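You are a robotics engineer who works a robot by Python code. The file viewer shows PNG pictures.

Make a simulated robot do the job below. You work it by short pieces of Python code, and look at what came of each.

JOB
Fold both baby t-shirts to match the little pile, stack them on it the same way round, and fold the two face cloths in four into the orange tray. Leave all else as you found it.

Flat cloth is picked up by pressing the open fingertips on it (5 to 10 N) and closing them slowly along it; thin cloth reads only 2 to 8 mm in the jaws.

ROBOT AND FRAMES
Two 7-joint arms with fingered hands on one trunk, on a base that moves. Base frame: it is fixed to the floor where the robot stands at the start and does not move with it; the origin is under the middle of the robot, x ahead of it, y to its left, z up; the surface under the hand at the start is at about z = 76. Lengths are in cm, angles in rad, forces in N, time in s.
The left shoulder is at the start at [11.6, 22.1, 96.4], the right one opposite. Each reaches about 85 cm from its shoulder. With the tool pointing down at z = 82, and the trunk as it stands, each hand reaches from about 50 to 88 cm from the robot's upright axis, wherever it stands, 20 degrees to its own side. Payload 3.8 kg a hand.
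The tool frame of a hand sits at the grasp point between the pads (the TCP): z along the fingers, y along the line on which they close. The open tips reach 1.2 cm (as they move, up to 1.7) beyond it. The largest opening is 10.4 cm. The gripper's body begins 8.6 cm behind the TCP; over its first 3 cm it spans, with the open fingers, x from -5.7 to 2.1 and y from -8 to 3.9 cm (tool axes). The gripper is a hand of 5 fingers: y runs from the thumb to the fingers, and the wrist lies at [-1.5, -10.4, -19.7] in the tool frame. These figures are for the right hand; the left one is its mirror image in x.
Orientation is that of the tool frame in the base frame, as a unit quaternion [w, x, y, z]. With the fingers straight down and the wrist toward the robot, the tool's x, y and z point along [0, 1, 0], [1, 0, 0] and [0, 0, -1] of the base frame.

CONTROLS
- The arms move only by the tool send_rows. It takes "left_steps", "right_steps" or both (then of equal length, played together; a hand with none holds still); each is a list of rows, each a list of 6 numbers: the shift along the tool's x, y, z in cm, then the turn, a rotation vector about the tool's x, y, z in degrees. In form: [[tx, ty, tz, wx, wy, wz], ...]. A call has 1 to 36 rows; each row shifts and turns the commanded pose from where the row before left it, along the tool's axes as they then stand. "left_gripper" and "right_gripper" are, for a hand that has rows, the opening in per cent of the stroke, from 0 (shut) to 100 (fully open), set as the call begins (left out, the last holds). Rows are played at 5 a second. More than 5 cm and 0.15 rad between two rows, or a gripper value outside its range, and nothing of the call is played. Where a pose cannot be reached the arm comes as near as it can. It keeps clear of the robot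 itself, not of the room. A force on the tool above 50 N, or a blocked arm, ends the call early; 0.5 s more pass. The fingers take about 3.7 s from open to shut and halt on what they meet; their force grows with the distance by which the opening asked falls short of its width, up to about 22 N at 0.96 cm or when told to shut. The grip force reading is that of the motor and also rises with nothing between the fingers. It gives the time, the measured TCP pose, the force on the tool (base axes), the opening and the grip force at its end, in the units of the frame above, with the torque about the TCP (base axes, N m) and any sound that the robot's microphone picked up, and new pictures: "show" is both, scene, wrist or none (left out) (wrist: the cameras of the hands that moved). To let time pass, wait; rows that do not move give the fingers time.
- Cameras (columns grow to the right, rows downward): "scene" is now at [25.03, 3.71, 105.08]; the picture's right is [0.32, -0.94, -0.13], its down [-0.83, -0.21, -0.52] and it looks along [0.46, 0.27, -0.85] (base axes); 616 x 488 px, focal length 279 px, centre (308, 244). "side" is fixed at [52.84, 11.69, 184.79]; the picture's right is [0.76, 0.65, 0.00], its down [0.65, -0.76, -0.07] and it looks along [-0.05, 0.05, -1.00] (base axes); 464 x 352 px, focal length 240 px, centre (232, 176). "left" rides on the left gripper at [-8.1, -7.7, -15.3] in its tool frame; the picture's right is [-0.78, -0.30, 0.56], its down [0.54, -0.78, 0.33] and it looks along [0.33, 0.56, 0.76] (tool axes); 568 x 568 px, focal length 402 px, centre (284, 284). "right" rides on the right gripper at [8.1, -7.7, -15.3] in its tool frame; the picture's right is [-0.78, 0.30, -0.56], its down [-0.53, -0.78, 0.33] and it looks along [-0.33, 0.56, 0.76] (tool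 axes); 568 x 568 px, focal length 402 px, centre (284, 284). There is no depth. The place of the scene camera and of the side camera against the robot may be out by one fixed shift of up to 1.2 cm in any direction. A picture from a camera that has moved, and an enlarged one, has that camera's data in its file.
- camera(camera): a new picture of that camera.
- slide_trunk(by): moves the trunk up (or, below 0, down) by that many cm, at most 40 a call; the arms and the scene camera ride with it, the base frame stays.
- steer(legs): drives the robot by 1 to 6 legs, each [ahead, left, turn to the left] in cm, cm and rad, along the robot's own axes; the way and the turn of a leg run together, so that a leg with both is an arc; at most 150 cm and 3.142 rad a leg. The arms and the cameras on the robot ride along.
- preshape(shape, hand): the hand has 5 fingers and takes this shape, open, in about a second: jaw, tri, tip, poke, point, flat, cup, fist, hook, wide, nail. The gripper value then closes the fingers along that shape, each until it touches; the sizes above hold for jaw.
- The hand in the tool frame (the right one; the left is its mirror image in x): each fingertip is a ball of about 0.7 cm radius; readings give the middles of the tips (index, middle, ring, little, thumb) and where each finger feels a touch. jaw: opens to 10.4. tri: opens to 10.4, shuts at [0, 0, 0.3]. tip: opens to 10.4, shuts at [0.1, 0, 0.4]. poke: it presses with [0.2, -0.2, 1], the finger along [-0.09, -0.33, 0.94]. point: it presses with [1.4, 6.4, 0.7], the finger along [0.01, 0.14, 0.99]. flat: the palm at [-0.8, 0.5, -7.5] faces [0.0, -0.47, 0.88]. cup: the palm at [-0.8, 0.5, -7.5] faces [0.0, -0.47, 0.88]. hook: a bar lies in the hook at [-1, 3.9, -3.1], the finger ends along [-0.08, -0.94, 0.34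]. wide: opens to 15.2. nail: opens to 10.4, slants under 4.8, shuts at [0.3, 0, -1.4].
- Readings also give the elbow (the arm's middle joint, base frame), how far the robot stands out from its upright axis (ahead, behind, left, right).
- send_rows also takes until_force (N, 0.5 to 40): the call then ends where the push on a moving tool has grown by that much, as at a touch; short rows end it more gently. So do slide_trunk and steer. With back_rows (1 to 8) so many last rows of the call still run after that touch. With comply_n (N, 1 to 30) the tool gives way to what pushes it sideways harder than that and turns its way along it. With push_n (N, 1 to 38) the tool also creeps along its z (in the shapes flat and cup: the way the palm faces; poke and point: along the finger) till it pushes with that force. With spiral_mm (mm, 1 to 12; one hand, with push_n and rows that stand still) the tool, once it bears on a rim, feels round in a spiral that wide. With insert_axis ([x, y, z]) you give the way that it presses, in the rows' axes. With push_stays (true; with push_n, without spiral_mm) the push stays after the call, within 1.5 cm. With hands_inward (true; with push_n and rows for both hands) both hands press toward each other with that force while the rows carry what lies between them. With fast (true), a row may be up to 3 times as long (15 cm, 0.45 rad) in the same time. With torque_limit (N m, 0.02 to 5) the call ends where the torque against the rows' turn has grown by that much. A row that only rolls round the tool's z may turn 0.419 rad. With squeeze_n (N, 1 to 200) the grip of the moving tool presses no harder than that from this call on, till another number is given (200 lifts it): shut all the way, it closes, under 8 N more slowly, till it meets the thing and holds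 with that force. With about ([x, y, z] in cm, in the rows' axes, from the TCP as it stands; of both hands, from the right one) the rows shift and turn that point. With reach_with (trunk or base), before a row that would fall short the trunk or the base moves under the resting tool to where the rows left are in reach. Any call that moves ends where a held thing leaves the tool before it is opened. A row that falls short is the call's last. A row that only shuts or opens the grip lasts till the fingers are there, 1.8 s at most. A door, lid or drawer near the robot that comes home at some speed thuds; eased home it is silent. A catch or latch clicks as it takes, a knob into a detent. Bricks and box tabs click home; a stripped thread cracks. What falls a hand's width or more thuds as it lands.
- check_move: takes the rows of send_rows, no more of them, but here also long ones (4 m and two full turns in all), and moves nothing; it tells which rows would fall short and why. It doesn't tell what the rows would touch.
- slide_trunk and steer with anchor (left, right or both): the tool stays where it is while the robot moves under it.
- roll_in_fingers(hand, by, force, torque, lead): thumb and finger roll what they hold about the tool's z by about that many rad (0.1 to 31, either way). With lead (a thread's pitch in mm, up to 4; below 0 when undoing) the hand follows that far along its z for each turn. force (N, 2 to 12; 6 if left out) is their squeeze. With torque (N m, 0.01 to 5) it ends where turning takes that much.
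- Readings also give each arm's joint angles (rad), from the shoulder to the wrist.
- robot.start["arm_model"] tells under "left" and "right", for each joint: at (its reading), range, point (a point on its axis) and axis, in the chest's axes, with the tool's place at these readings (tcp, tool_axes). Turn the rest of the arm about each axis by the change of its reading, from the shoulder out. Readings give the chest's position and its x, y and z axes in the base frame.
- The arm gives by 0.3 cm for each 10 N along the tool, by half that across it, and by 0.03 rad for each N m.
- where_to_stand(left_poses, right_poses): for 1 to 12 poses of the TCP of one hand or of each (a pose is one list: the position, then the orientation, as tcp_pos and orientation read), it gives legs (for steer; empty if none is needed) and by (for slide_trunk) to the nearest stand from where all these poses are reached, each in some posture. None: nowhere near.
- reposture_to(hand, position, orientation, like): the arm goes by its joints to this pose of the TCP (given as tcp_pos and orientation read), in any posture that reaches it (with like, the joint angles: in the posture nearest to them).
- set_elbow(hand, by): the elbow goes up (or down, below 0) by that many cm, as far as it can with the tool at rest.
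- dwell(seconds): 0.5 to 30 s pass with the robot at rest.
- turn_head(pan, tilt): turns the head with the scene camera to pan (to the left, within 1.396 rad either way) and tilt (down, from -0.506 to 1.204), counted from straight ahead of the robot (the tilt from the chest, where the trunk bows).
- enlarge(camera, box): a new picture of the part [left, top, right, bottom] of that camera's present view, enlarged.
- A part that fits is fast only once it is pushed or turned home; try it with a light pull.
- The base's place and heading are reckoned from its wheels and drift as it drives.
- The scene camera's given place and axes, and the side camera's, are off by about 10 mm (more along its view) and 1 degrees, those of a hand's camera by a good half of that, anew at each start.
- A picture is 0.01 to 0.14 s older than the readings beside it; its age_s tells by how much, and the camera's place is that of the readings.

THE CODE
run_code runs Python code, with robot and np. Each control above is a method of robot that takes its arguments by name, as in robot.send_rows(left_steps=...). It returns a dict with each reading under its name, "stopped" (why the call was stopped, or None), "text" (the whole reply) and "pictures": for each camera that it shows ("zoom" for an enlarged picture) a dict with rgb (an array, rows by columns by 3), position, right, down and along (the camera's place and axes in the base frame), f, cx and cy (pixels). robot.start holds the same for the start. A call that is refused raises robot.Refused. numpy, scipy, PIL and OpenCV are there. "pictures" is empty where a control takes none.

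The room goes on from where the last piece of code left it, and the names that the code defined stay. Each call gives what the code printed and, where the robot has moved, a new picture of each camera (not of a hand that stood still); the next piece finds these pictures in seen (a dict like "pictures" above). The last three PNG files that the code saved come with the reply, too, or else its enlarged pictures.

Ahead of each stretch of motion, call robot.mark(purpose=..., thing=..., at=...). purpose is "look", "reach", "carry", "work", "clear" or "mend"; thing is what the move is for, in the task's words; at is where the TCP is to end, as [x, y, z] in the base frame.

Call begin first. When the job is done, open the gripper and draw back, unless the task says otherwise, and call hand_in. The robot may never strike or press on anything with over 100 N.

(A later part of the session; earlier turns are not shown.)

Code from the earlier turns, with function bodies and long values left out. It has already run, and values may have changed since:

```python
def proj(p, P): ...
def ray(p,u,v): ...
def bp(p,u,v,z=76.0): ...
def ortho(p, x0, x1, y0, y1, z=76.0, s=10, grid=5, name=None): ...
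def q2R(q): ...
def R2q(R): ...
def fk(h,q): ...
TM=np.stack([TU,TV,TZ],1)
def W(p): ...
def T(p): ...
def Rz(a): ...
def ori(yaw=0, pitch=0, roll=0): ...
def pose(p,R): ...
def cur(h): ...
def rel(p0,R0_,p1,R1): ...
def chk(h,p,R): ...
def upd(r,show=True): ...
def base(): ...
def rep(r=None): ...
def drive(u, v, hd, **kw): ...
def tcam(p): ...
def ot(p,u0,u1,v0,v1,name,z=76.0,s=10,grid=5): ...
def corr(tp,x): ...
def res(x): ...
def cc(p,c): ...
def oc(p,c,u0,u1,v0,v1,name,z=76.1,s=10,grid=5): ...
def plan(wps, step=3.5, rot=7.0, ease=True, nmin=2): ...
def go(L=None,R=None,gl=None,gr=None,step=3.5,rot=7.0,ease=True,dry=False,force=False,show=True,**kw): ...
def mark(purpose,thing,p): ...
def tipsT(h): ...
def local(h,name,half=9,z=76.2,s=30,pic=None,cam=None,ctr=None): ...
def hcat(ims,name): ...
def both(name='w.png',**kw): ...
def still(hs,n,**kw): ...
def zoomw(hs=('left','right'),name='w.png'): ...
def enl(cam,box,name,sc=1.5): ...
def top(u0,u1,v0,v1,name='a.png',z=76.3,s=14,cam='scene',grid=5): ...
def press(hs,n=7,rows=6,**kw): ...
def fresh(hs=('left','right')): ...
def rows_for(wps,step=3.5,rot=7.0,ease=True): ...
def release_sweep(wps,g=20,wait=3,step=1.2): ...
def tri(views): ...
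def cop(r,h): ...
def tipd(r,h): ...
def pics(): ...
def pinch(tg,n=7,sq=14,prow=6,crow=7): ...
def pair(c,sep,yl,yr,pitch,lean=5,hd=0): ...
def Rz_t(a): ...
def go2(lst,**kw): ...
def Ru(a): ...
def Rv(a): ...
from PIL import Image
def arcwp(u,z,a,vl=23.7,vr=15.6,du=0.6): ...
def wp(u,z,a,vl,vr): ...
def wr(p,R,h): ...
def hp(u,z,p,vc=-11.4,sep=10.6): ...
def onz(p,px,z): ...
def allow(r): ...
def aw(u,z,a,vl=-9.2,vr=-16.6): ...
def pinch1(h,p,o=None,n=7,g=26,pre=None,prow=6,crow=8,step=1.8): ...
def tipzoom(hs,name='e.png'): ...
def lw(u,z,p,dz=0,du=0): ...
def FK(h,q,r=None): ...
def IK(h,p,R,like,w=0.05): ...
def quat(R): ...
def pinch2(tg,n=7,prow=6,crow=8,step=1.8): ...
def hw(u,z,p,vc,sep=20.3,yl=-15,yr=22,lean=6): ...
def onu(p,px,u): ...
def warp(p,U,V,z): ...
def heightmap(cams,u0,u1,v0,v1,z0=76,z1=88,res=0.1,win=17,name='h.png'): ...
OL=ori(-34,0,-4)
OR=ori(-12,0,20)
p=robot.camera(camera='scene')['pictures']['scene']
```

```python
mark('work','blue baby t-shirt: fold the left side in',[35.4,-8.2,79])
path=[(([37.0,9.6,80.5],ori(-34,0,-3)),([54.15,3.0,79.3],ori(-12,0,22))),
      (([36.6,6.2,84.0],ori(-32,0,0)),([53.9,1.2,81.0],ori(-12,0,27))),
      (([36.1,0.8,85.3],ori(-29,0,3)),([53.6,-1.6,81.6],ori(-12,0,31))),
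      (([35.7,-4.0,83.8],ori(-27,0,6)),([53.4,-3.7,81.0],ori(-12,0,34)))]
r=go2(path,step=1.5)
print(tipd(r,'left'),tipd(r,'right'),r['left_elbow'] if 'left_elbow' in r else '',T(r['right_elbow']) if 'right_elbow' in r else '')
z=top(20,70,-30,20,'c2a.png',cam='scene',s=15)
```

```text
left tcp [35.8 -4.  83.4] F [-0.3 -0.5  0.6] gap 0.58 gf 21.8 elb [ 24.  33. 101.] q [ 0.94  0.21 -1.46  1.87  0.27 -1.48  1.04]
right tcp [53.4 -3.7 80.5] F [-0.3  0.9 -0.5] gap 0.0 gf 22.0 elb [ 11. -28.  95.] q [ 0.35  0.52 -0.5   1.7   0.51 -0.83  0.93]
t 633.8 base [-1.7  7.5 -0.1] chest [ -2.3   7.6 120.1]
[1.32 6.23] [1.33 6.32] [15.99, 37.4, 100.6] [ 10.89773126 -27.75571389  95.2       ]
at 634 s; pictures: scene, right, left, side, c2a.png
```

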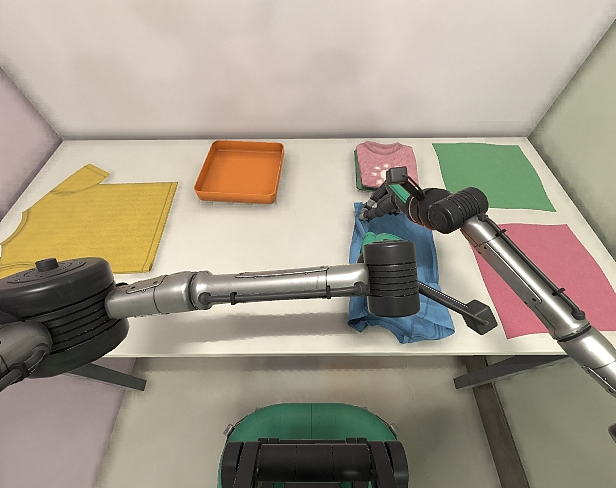

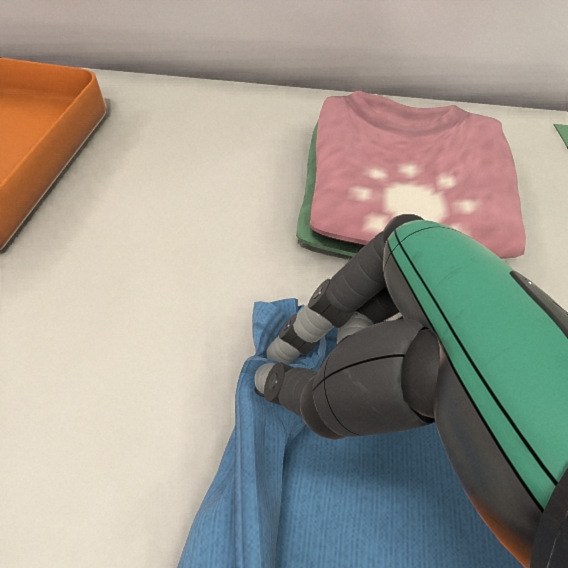

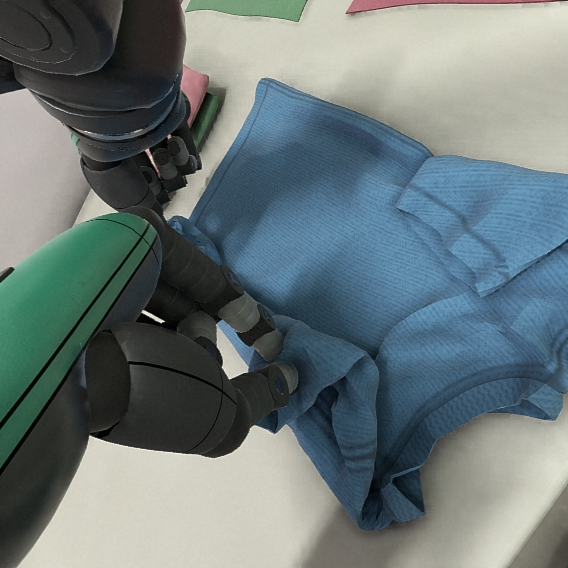

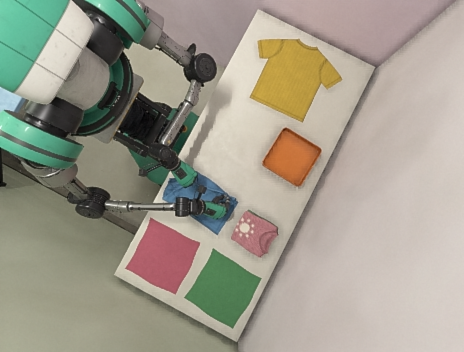

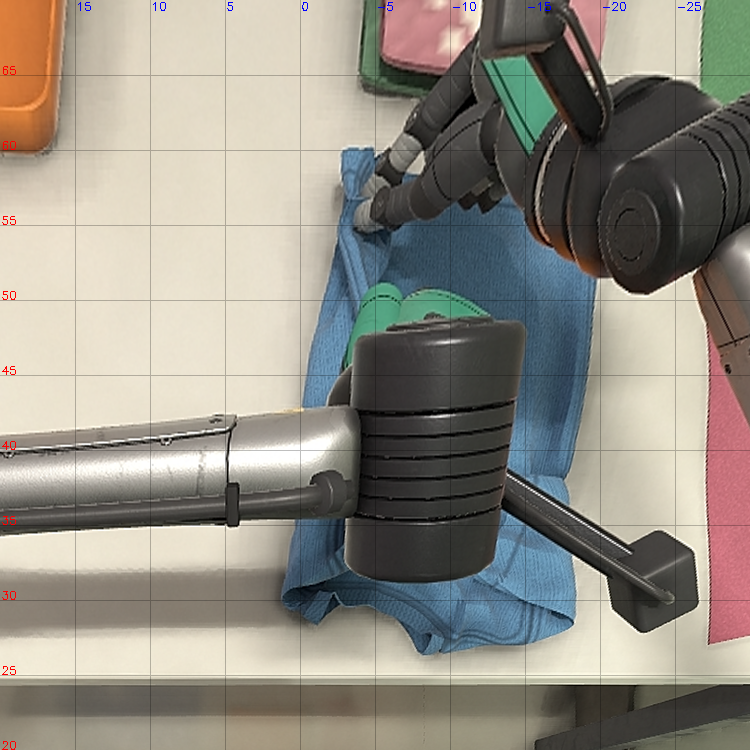

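```python
path=[(([35.5,-6.4,81.6],ori(-26,0,8)),([53.3,-4.9,79.8],ori(-12,0,38))),
      (([35.4,-7.9,79.2],ori(-25,0,10)),([53.2,-5.9,78.7],ori(-12,0,40)))]
r=go2(path,step=1.2)
print(tipd(r,'left'),tipd(r,'right'))
z=top(20,70,-30,20,'c3a.png',cam='scene',s=15)
z=top(20,70,-30,20,'c3b.png',cam='side',s=15)
```

```text
left tcp [35.4 -7.9 79.2] F [ 0.2 -0.4  0.7] gap 0.58 gf 22.3 elb [ 23.  27. 100.] q [ 0.89  0.03 -1.54  1.63  0.15 -1.48  1.09]
right tcp [53.1 -5.9 78.7] F [-0.4  0.8 -0.2] gap 0.0 gf 21.7 elb [ 10. -29.  96.] q [ 0.3   0.57 -0.47  1.63  0.69 -0.66  0.84]
t 635.8 base [-1.7  7.5 -0.1] chest [ -2.3   7.6 120.1]
[1.32 6.23] [1.33 6.32]
at 636 s; pictures: scene, right, left, side, c3a.png, c3b.png
```

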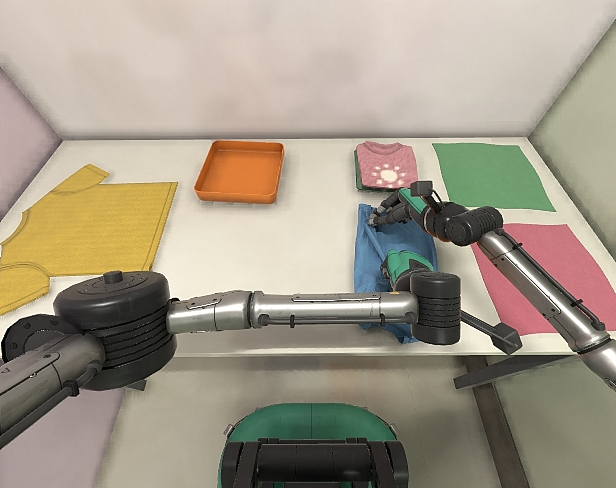

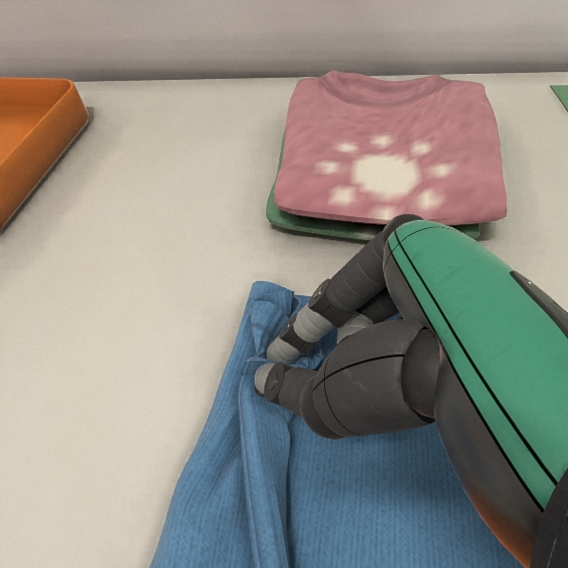

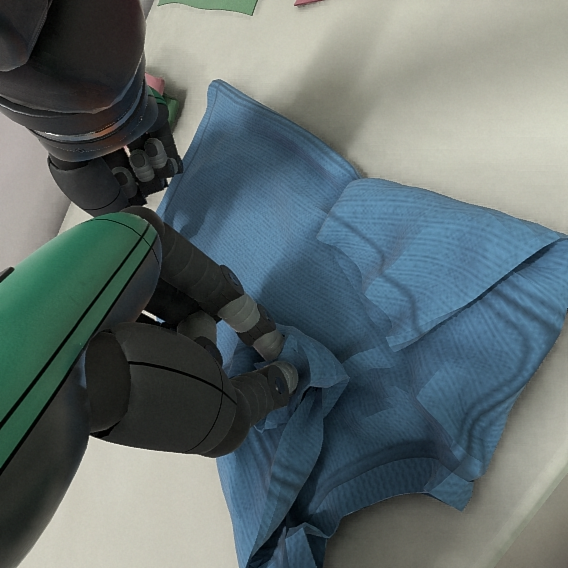

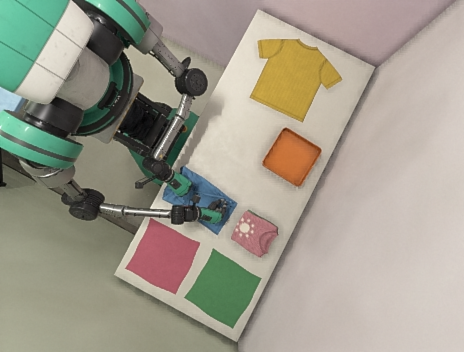

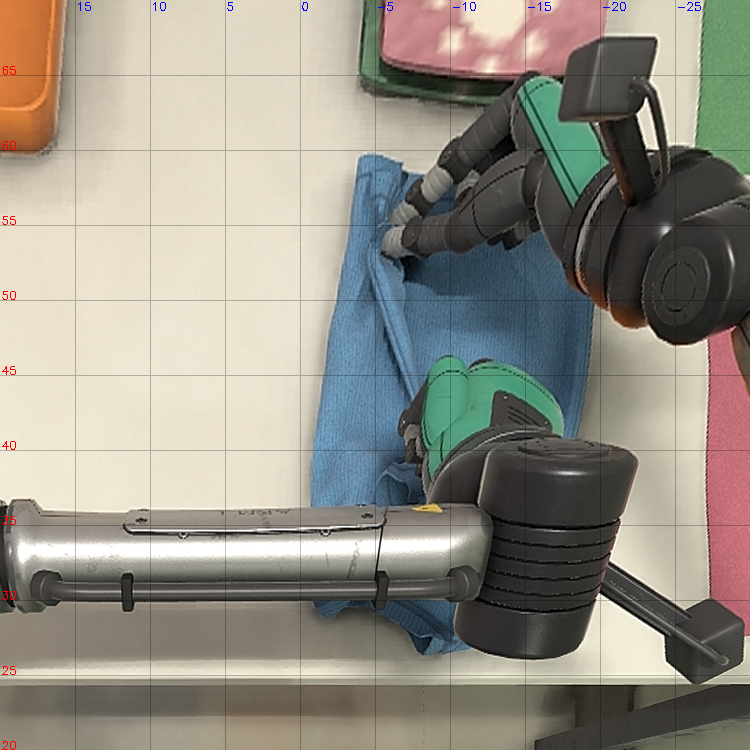

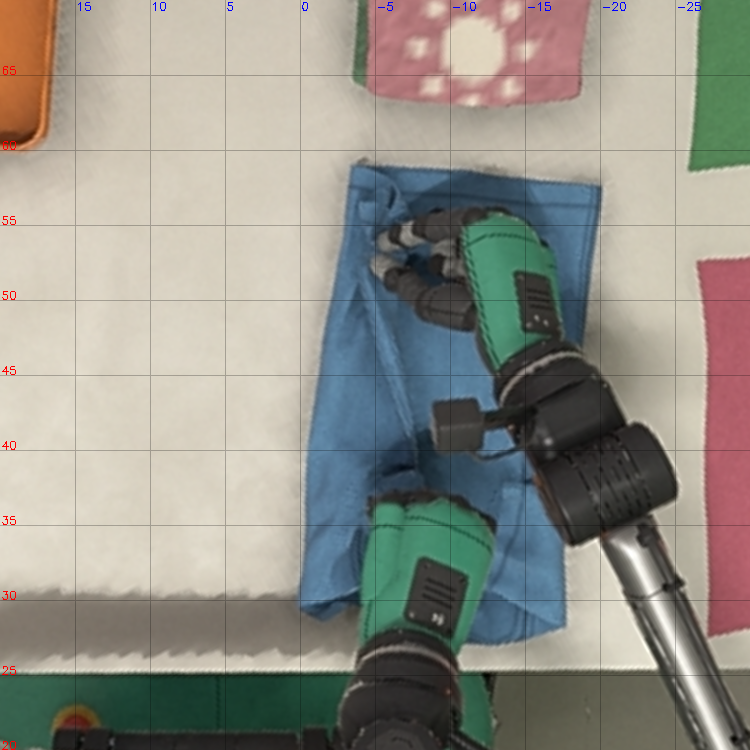

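```python
mark('mend','blue baby t-shirt: left fold 2 cm farther out',[35.8,-4.6,79.3])
path=[(([35.8,-3.5,82.8],ori(-27,0,6)),([53.4,-4.0,79.9],ori(-12,0,36))),
      (([36.4,3.8,82.8],ori(-30,0,2)),([53.8,-0.3,79.9],ori(-12,0,32))),
      (([36.2,1.0,83.3],ori(-28,0,8)),([53.6,-1.8,80.2],ori(-12,0,40))),
      (([36.0,-2.4,82.3],ori(-26,0,14)),([53.5,-3.2,80.0],ori(-12,0,46))),
      (([35.8,-4.6,79.8],ori(-25,0,18)),([53.4,-4.3,79.3],ori(-12,0,50)))]
r=go2(path,step=1.4)
print(tipd(r,'left'),tipd(r,'right'))
z=top(20,70,-30,20,'c4a.png',cam='scene',s=15)
z=top(20,70,-30,20,'c4b.png',cam='side',s=15)
```

```text
left tcp [35.8 -4.6 79.8] F [ 0.1 -0.4  0.6] gap 0.58 gf 21.8 elb [ 24.  28. 100.] q [ 0.93  0.06 -1.58  1.68  0.13 -1.59  1.05]
right tcp [53.5 -4.2 79.4] F [-0.5  1.  -0.2] gap 0.0 gf 21.7 elb [  9. -29.  96.] q [ 0.3   0.59 -0.51  1.58  0.92 -0.49  0.75]
t 640.0 base [-1.7  7.5 -0.1] chest [ -2.3   7.6 120. ]
[1.32 6.23] [1.33 6.32]
at 641 s; pictures: scene, right, left, side, c4a.png, c4b.png
```

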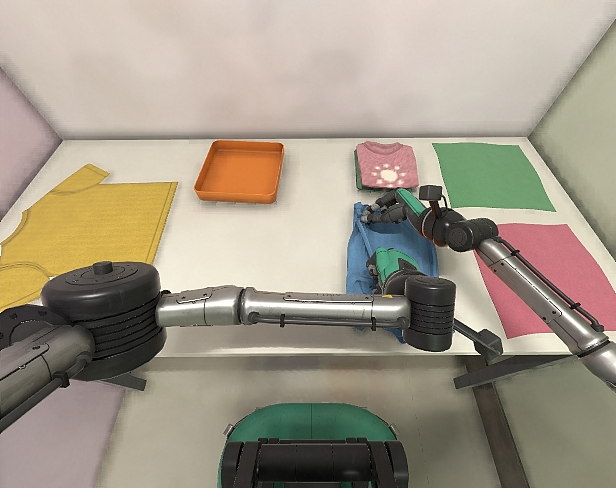

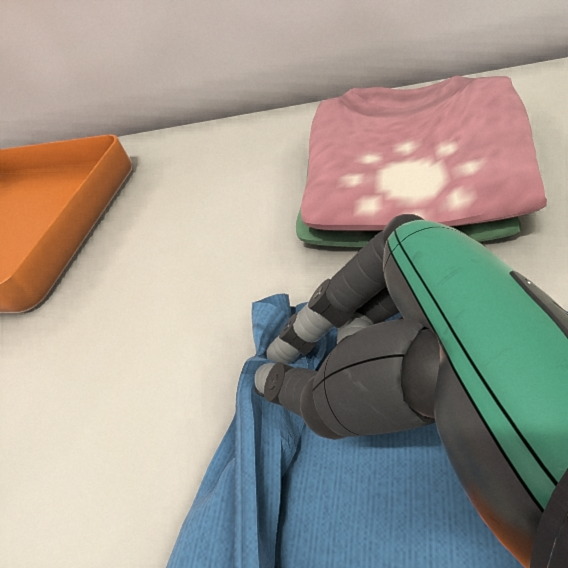

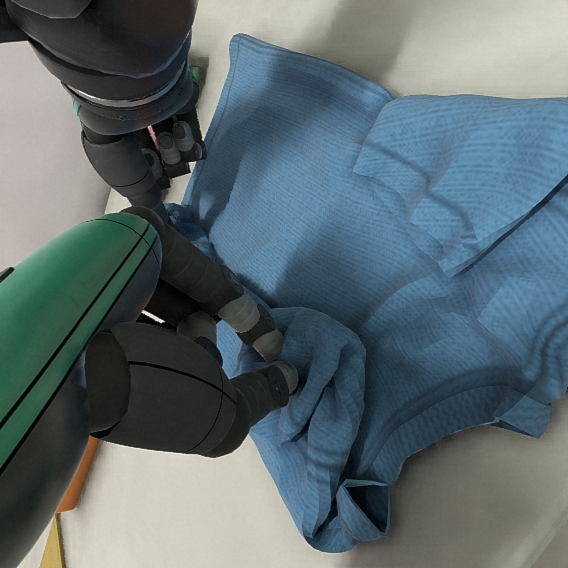

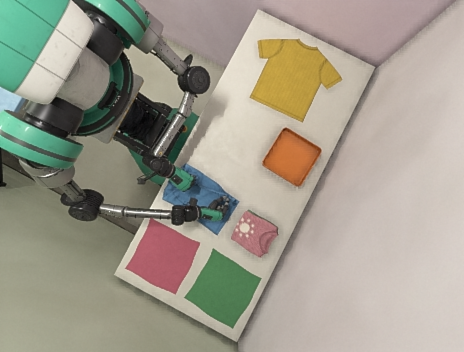

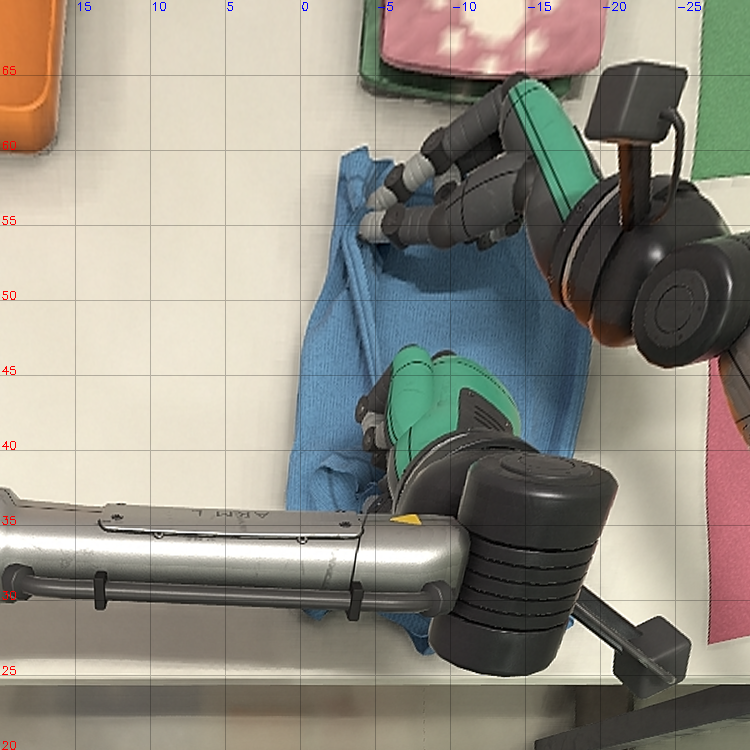

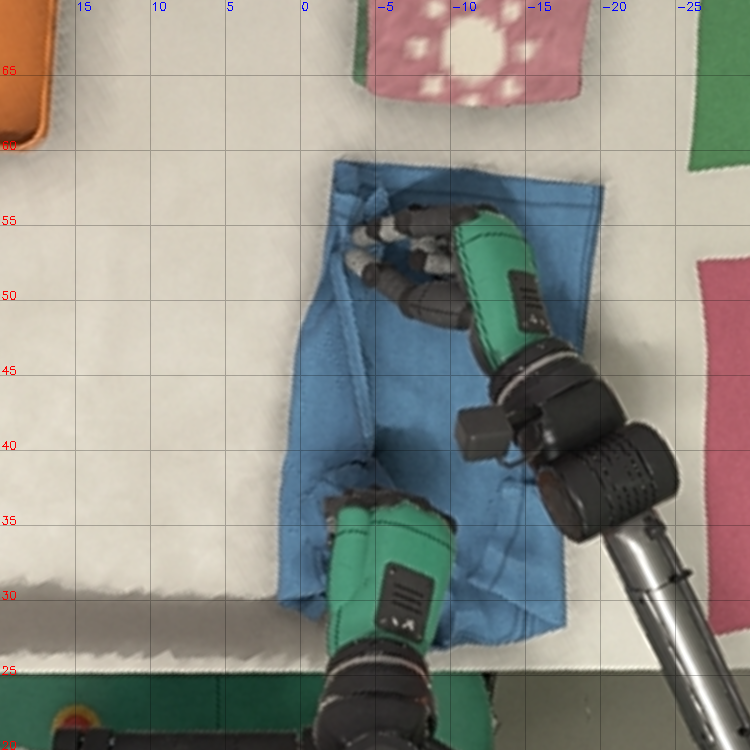

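```python
mark('clear','blue baby t-shirt: left flap',[40,-3,90])
r=release_sweep({'left':[([35.8,-6.0,80.3],ori(-25,0,16)),([36.5,-5,85],ori(-25,0,8)),([40,2,90],ori(-25,0,-5))],
                 'right':[([53.3,-6.0,79.4],ori(-12,0,50)),([52,-12,83.5],ori(-8,0,38)),([46,-24,88],ori(5,0,20))]},g=29,wait=4,step=2.2)
z=top(20,70,-30,20,'c5a.png',cam='scene',s=15)
z=top(20,70,-30,20,'c5b.png',cam='side',s=15)
```

```text
left tcp [40.  2. 90.] F [-0.3 -0.1  0.4] gap 2.99 gf 0.0 elb [ 23.  40. 102.] q [ 0.92  0.46 -1.18  2.04  0.52 -1.38  0.92]
right tcp [ 45.9 -24.   87.9] F [ 0.1  0.3 -0.3] gap 3.08 gf 0.0 elb [  5. -42. 111.] q [ 0.14  1.3  -0.29  1.88  1.37 -0.72  0.35]
t 645.6 base [-1.7  7.5 -0.1] chest [ -2.3   7.6 120. ]
at 646 s; pictures: scene, right, left, side, c5a.png, c5b.png
```

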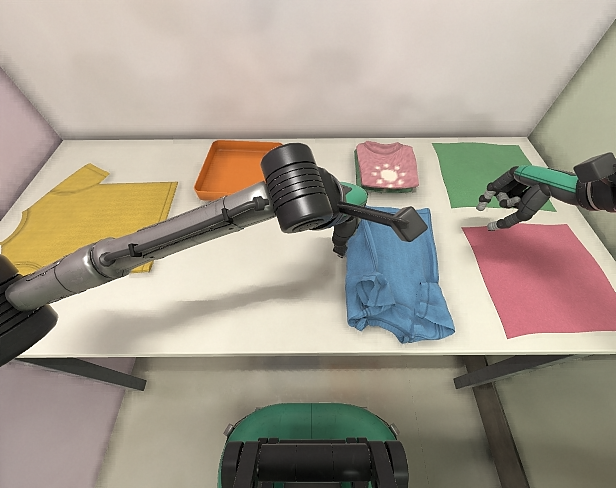

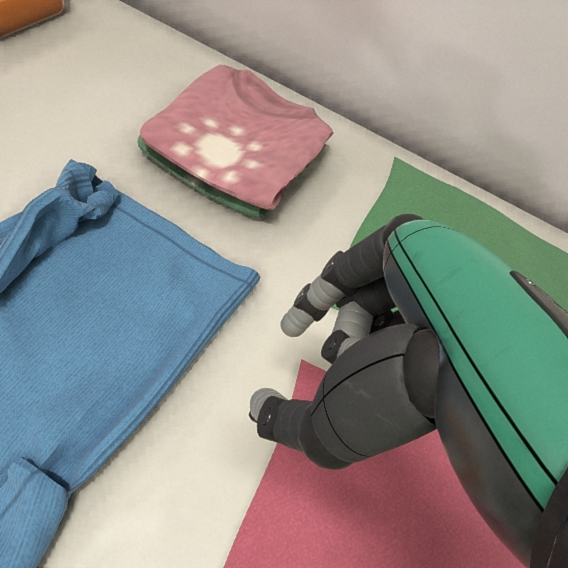

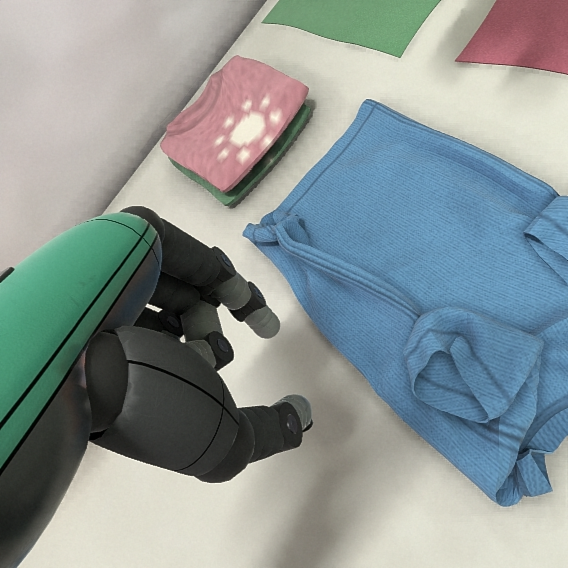

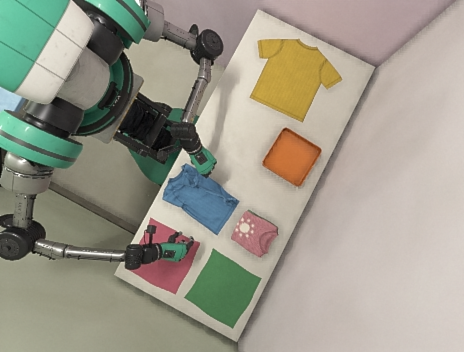

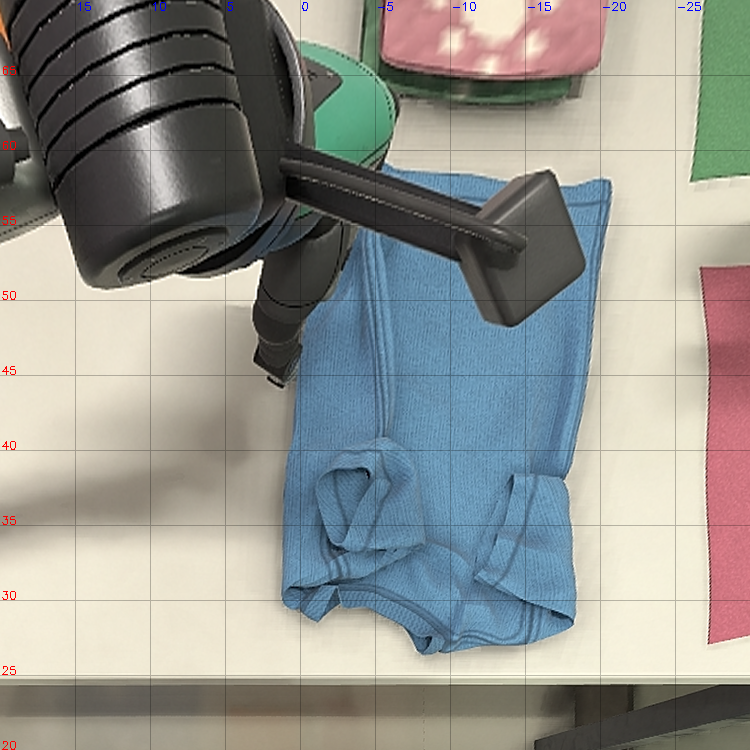

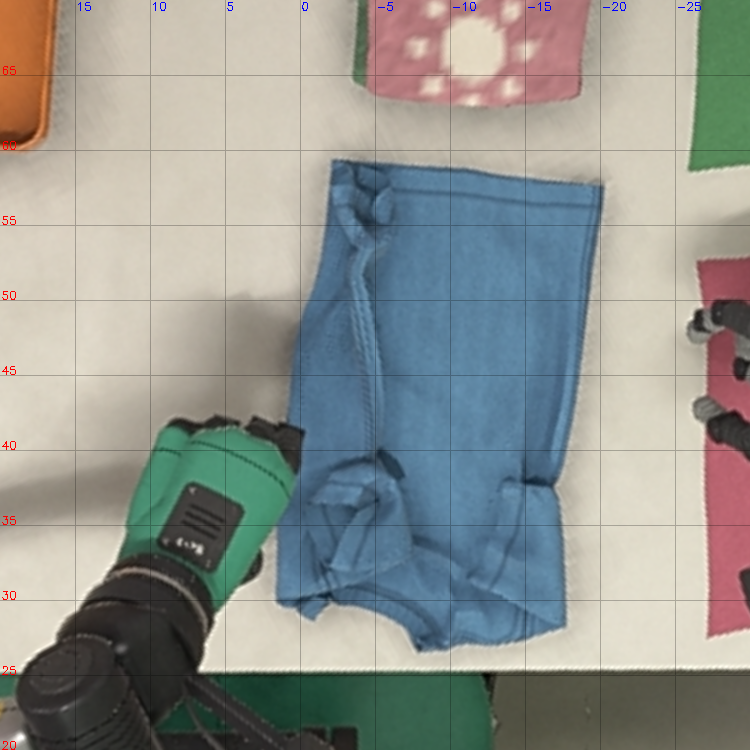

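```python
for h in ('left','right'):
    p,R=cur(h); Rt=TM.T@R
    print(h,((tipsT(h)-p)@Rt).round(1))
z=top(24,44,-22,2,'c6a.png',cam='scene',s=32,z=77,grid=2)
z=top(44,62,-24,2,'c6b.png',cam='side',s=32,z=76.4,grid=2)
oc(seen['right'],'right',44,62,-24,2,'c6c.png',z=76.4,s=32,grid=2)
```

```text
left [[-0.1  2.3  0.5]
 [ 0.9 -0.4 -4.8]
 [ 2.5 -0.7 -5.5]
 [ 3.6 -0.9 -6.2]
 [ 0.  -2.3  0.3]]
right [[ 0.   2.2  0.4]
 [-0.9 -0.4 -4.7]
 [-2.6 -0.7 -5.6]
 [-3.6 -0.8 -6.2]
 [-0.  -2.3  0.3]]
at 646 s; pictures: c6a.png, c6b.png, c6c.png
```

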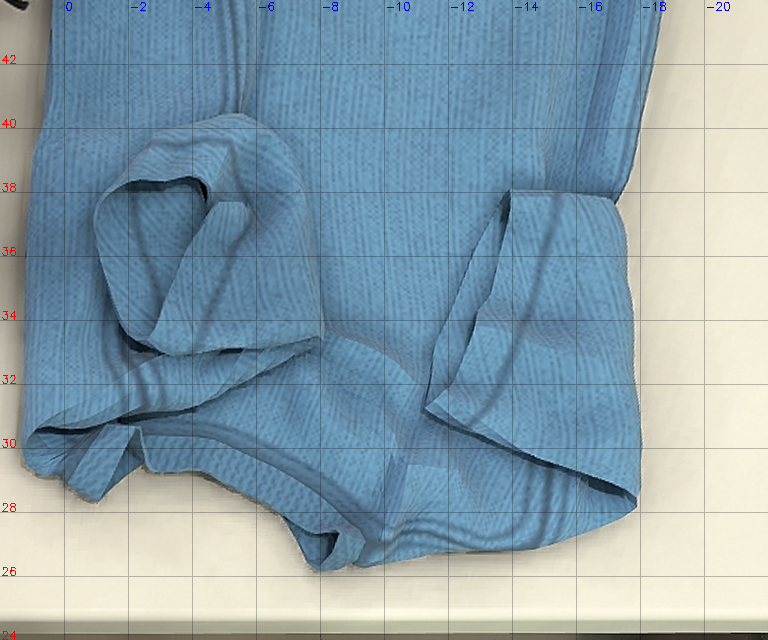

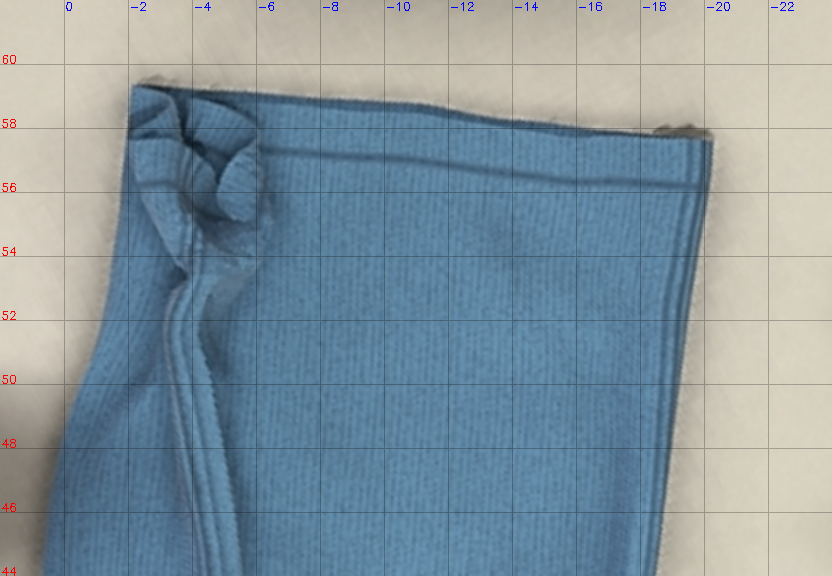

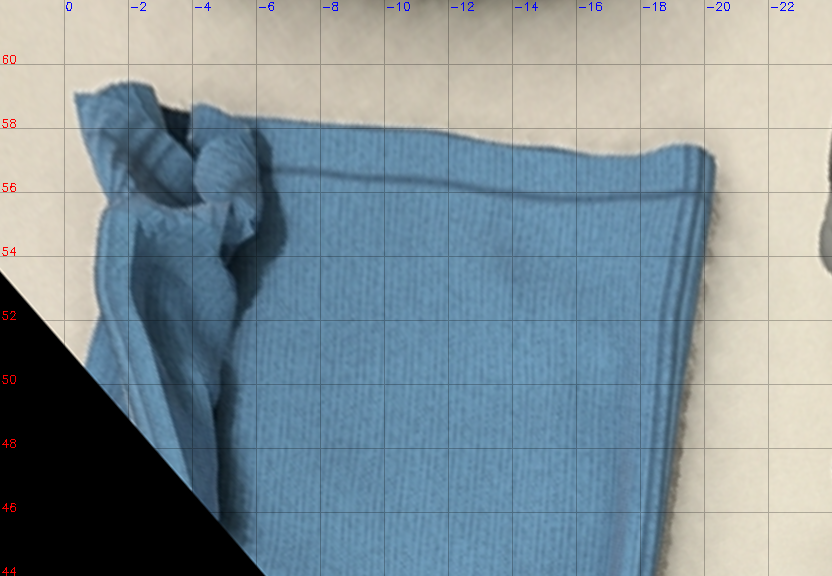

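```python
mark('reach','blue baby t-shirt: right cuff and right hem corner',[34.7,-14.1,78])
path=[(([37,-8,86.5],ori(-21,0,-2)),([51,-21,84],ori(-3,0,32))),
      (([34.8,-13.8,81.5],ori(-19,0,0)),([53.8,-19.3,80.3],ori(-8,0,40))),
      (([34.7,-14.1,79.3],ori(-19,0,0)),([54.0,-19.15,78.3],ori(-8,0,40)))]
r=go2(path,step=2.2,gl=24,gr=27)
print(allow(r))
fresh()
a=local('left','c7a.png',half=7,z=77,s=32); b=local('right','c7b.png',half=7,z=76.4,s=32); hcat([a,b],'c7.png')
```

```text
left tcp [ 34.7 -14.1  79.2] F [-0.4 -0.5  0.7] gap 2.47 gf 0.1 elb [ 23.  24. 100.] q [ 0.9  -0.11 -1.54  1.47  0.19 -1.39  1.27]
right tcp [ 53.9 -19.1  78.2] F [-0.3  0.8 -0.3] gap 2.83 gf 0.1 elb [ 10. -34. 100.] q [ 0.35  0.79 -0.42  1.4   1.42 -0.62  0.2 ]
t 648.4 base [-1.7  7.5 -0.1] chest [ -2.2   7.5 120.1]
['left : [2.094, -0.349]', 'right : [2.269, -1.047]']
at 648 s; pictures: scene, right, left, side, c7a.png, c7b.png, c7.png
```

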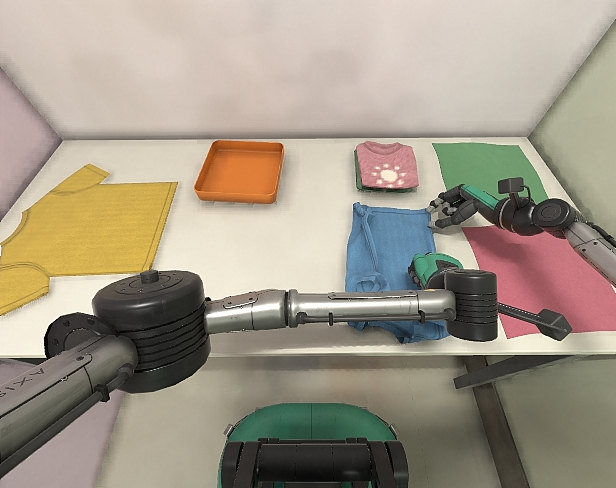

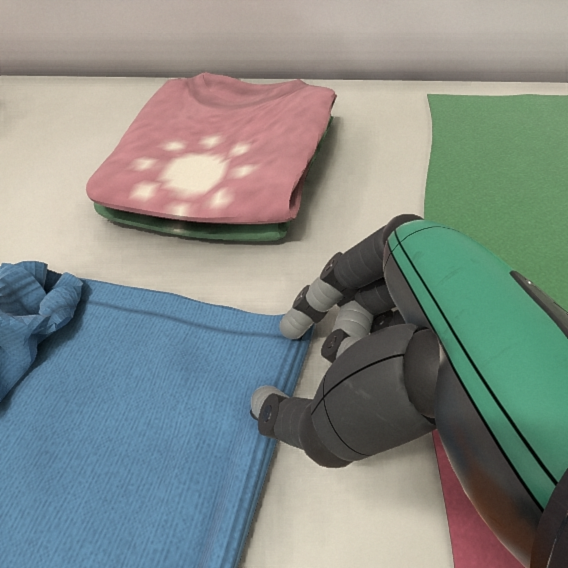

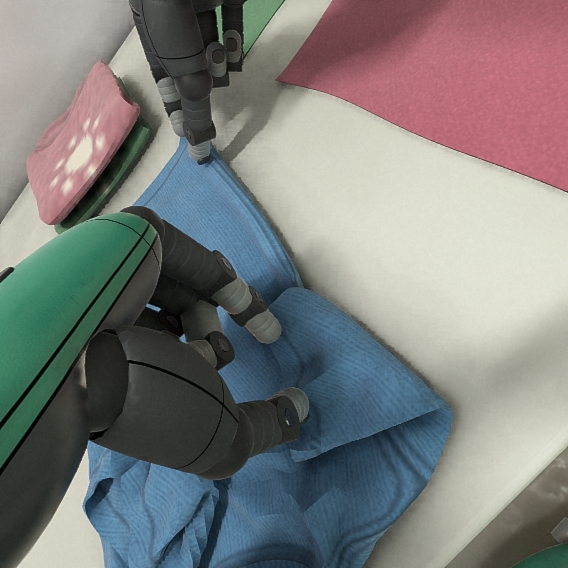

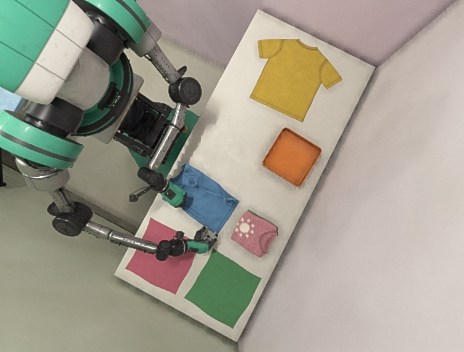

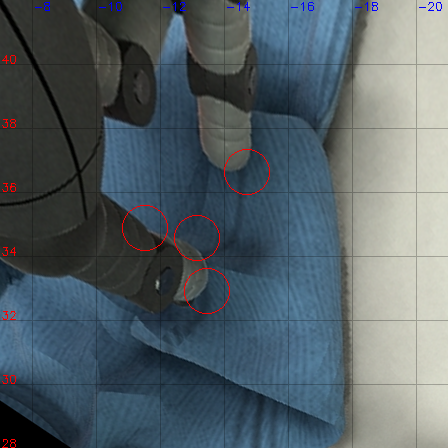

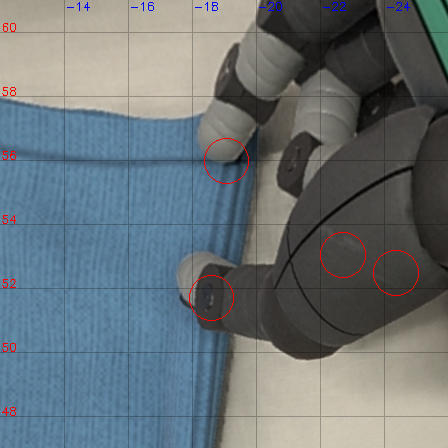

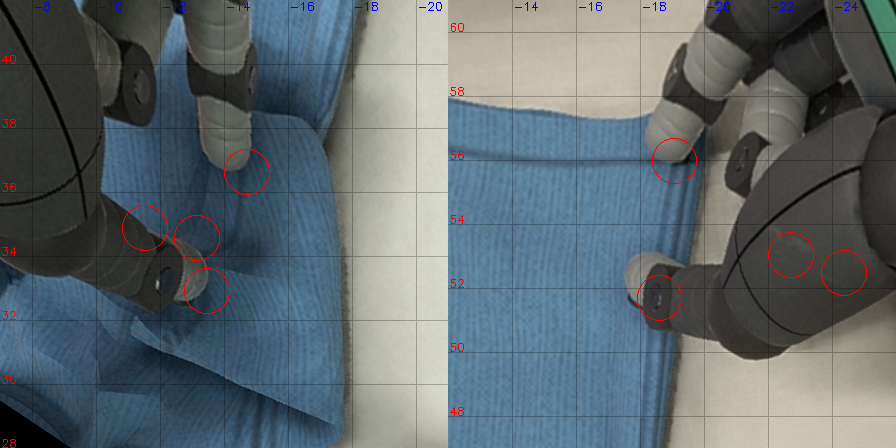

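```python
r=pinch2({'left':[([34.7,-14.15,78.5],None)],'right':[([53.9,-19.3,77.6],None)]},n=5,prow=5,crow=8)
fresh()
a=local('left','c8a.png',half=7,z=77,s=32); b=local('right','c8b.png',half=7,z=76.4,s=32); hcat([a,b],'c8.png')
```

```text
['left : [2.094, -0.349]', 'right : [2.269, -1.047]']
left pressed [ 34.7 -14.2  77.6] [2.0, -0.7, 5.0] 2.29
right pressed [ 54.1 -18.6  77.1] [-1.8, 1.2, 4.5] 2.66
left shut d [1.55 6.33] gap 0.0 gf 21.6 [ 34.6 -14.2  77.7] 655.1
right shut d [1.53 6.45] gap 0.0 gf 21.9 [ 54.  -18.5  77. ] 655.1
at 655 s; pictures: scene, right, left, side, c8a.png, c8b.png, c8.png
```

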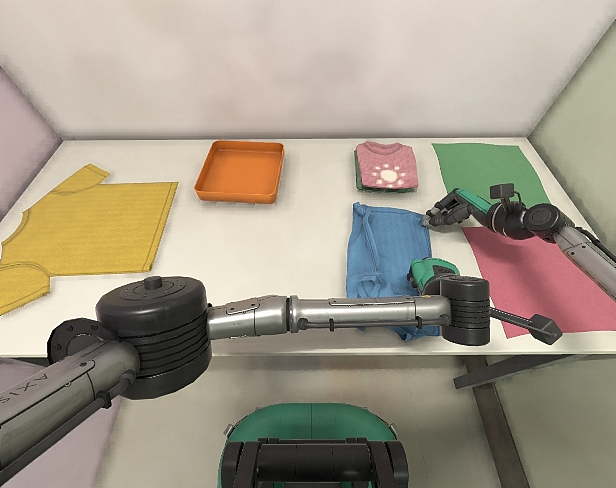

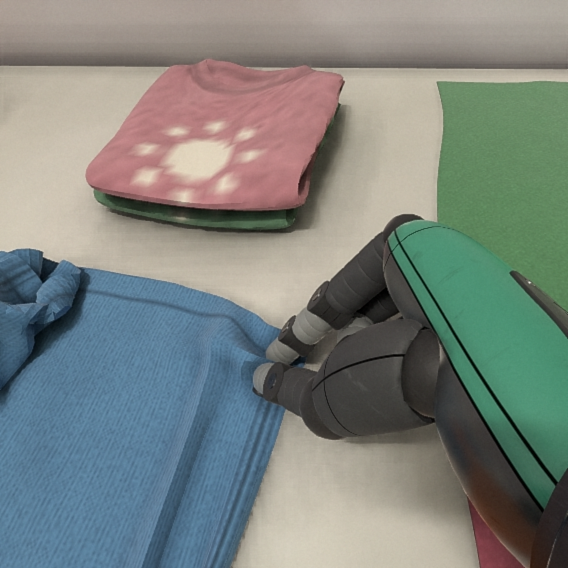

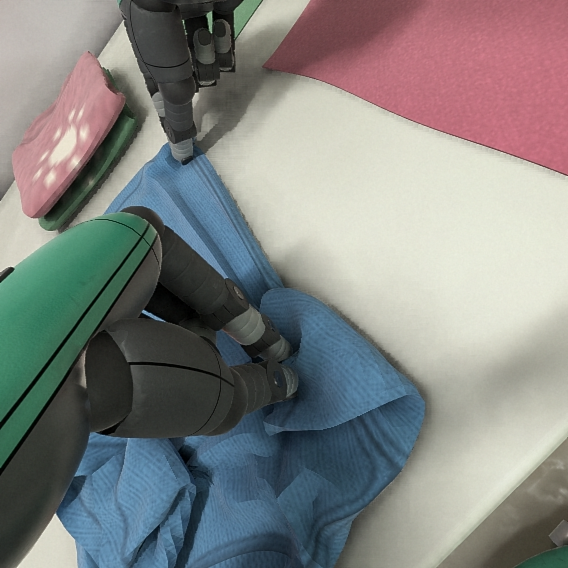

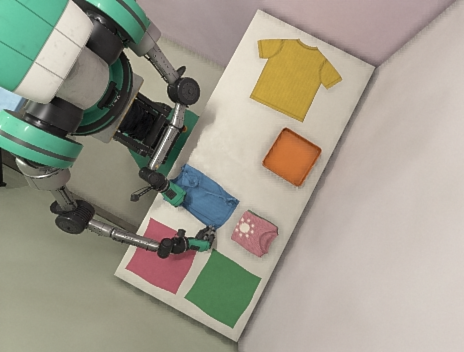

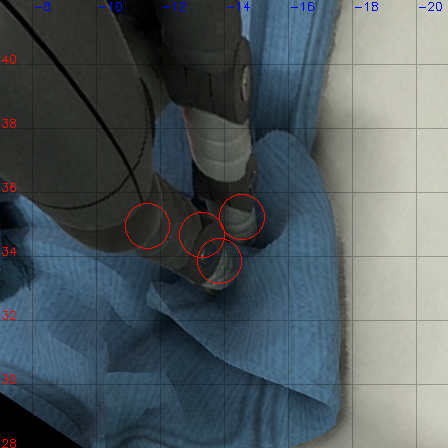

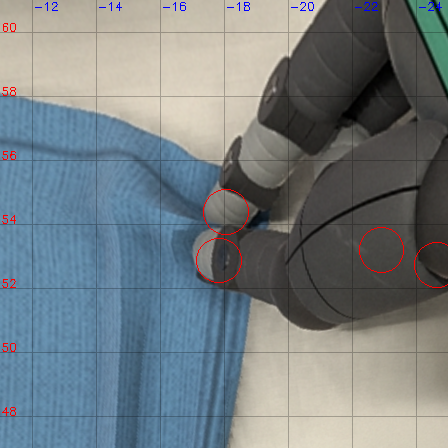

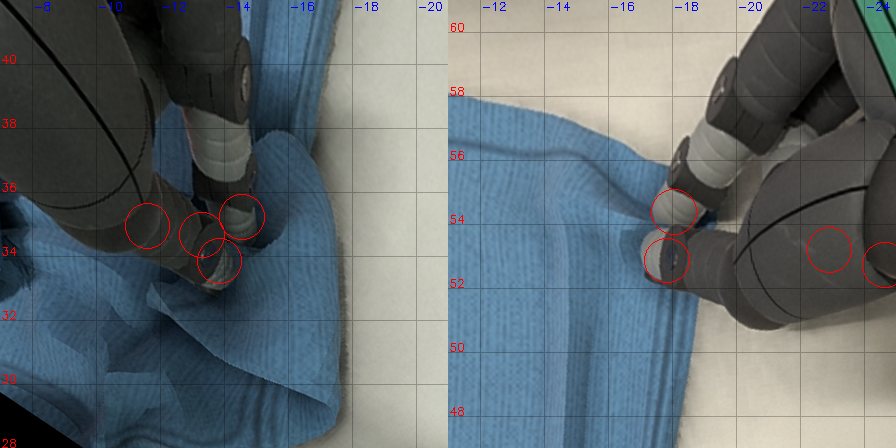

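```python
mark('work','blue baby t-shirt: fold the right side in',[35.6,-4.5,80.5])
path=[(([34.7,-13.9,80.0],ori(-19,0,0)),([54.0,-18.2,78.9],ori(-8,0,33))),
      (([34.9,-12.0,82.3],ori(-19,0,-4)),([54.2,-16.5,80.3],ori(-8,0,22)))]
r=go2(path,step=1.3)
print(tipd(r,'left'),tipd(r,'right'))
z=top(20,64,-28,8,'c9a.png',cam='side',s=18)
```

```text
left tcp [ 35. -12.  82.] F [ 0.2 -0.6  0.3] gap 0.0 gf 22.1 elb [ 23.  27. 100.] q [ 0.9   0.   -1.46  1.64  0.23 -1.4   1.25]
right tcp [ 54.3 -16.5  80. ] F [ 0.1  0.6 -0.5] gap 0.0 gf 10.0 elb [ 12. -34. 100.] q [ 0.45  0.79 -0.54  1.61  0.77 -0.83  0.7 ]
t 656.8 base [-1.7  7.5 -0.1] chest [ -2.3   7.6 120.1]
[1.43 6.39] [1.57 6.56]
at 657 s; pictures: scene, right, left, side, c9a.png
```

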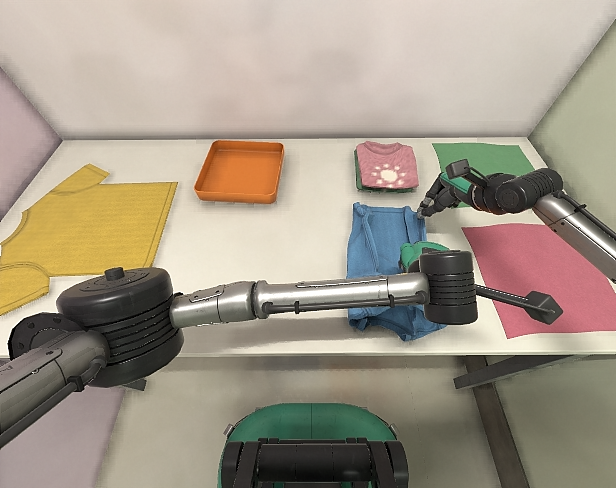

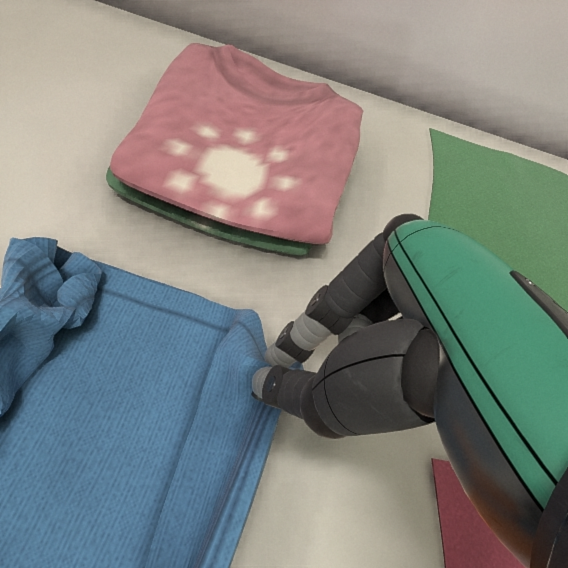

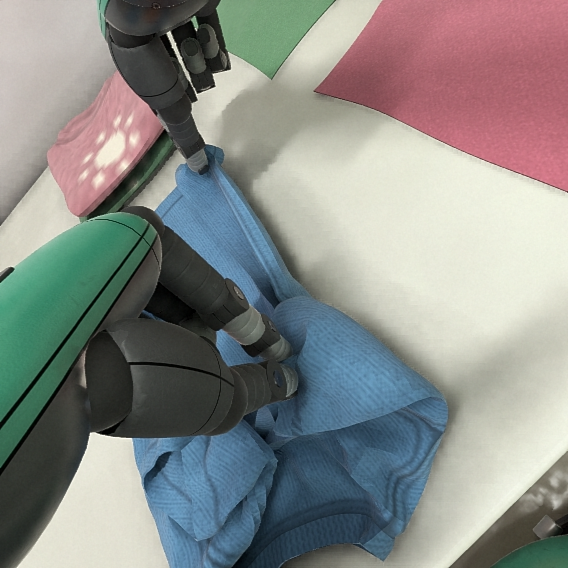

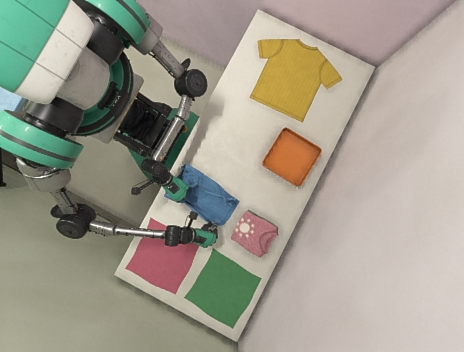

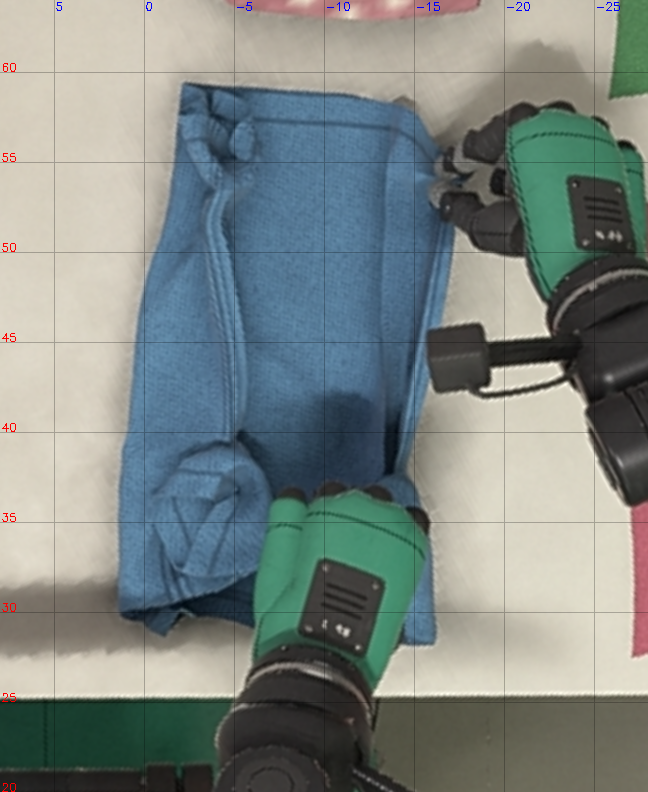

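```python
path=[(([35.3,-8.8,82.7],ori(-19,0,-12)),([54.5,-14.2,80.7],ori(-8,0,8))),
      (([35.6,-6.2,81.8],ori(-19,0,-20)),([54.8,-12.0,79.9],ori(-8,0,-5)))]
r=go2(path,step=1.3)
print(tipd(r,'left'),tipd(r,'right'))
z=top(20,64,-28,8,'c10a.png',cam='side',s=18)
z=top(20,64,-28,8,'c10b.png',cam='scene',s=18)
```

```text
left tcp [35.6 -6.1 81.9] F [-0.  -0.5  0.5] gap 0.0 gf 22.3 elb [21. 37. 99.] q [ 0.8   0.35 -1.36  1.88  0.31 -1.11  1.27]
right tcp [ 54.7 -12.   79.9] F [ 0.3  0.1 -0.5] gap 0.0 gf 10.1 elb [ 17. -29.  99.] q [ 0.65  0.58 -0.78  1.61  0.26 -1.26  0.83]
t 658.7 base [-1.7  7.5 -0.1] chest [ -2.3   7.6 120.1]
[1.43 6.36] [1.44 6.56]
at 659 s; pictures: scene, right, left, side, c10a.png, c10b.png
```

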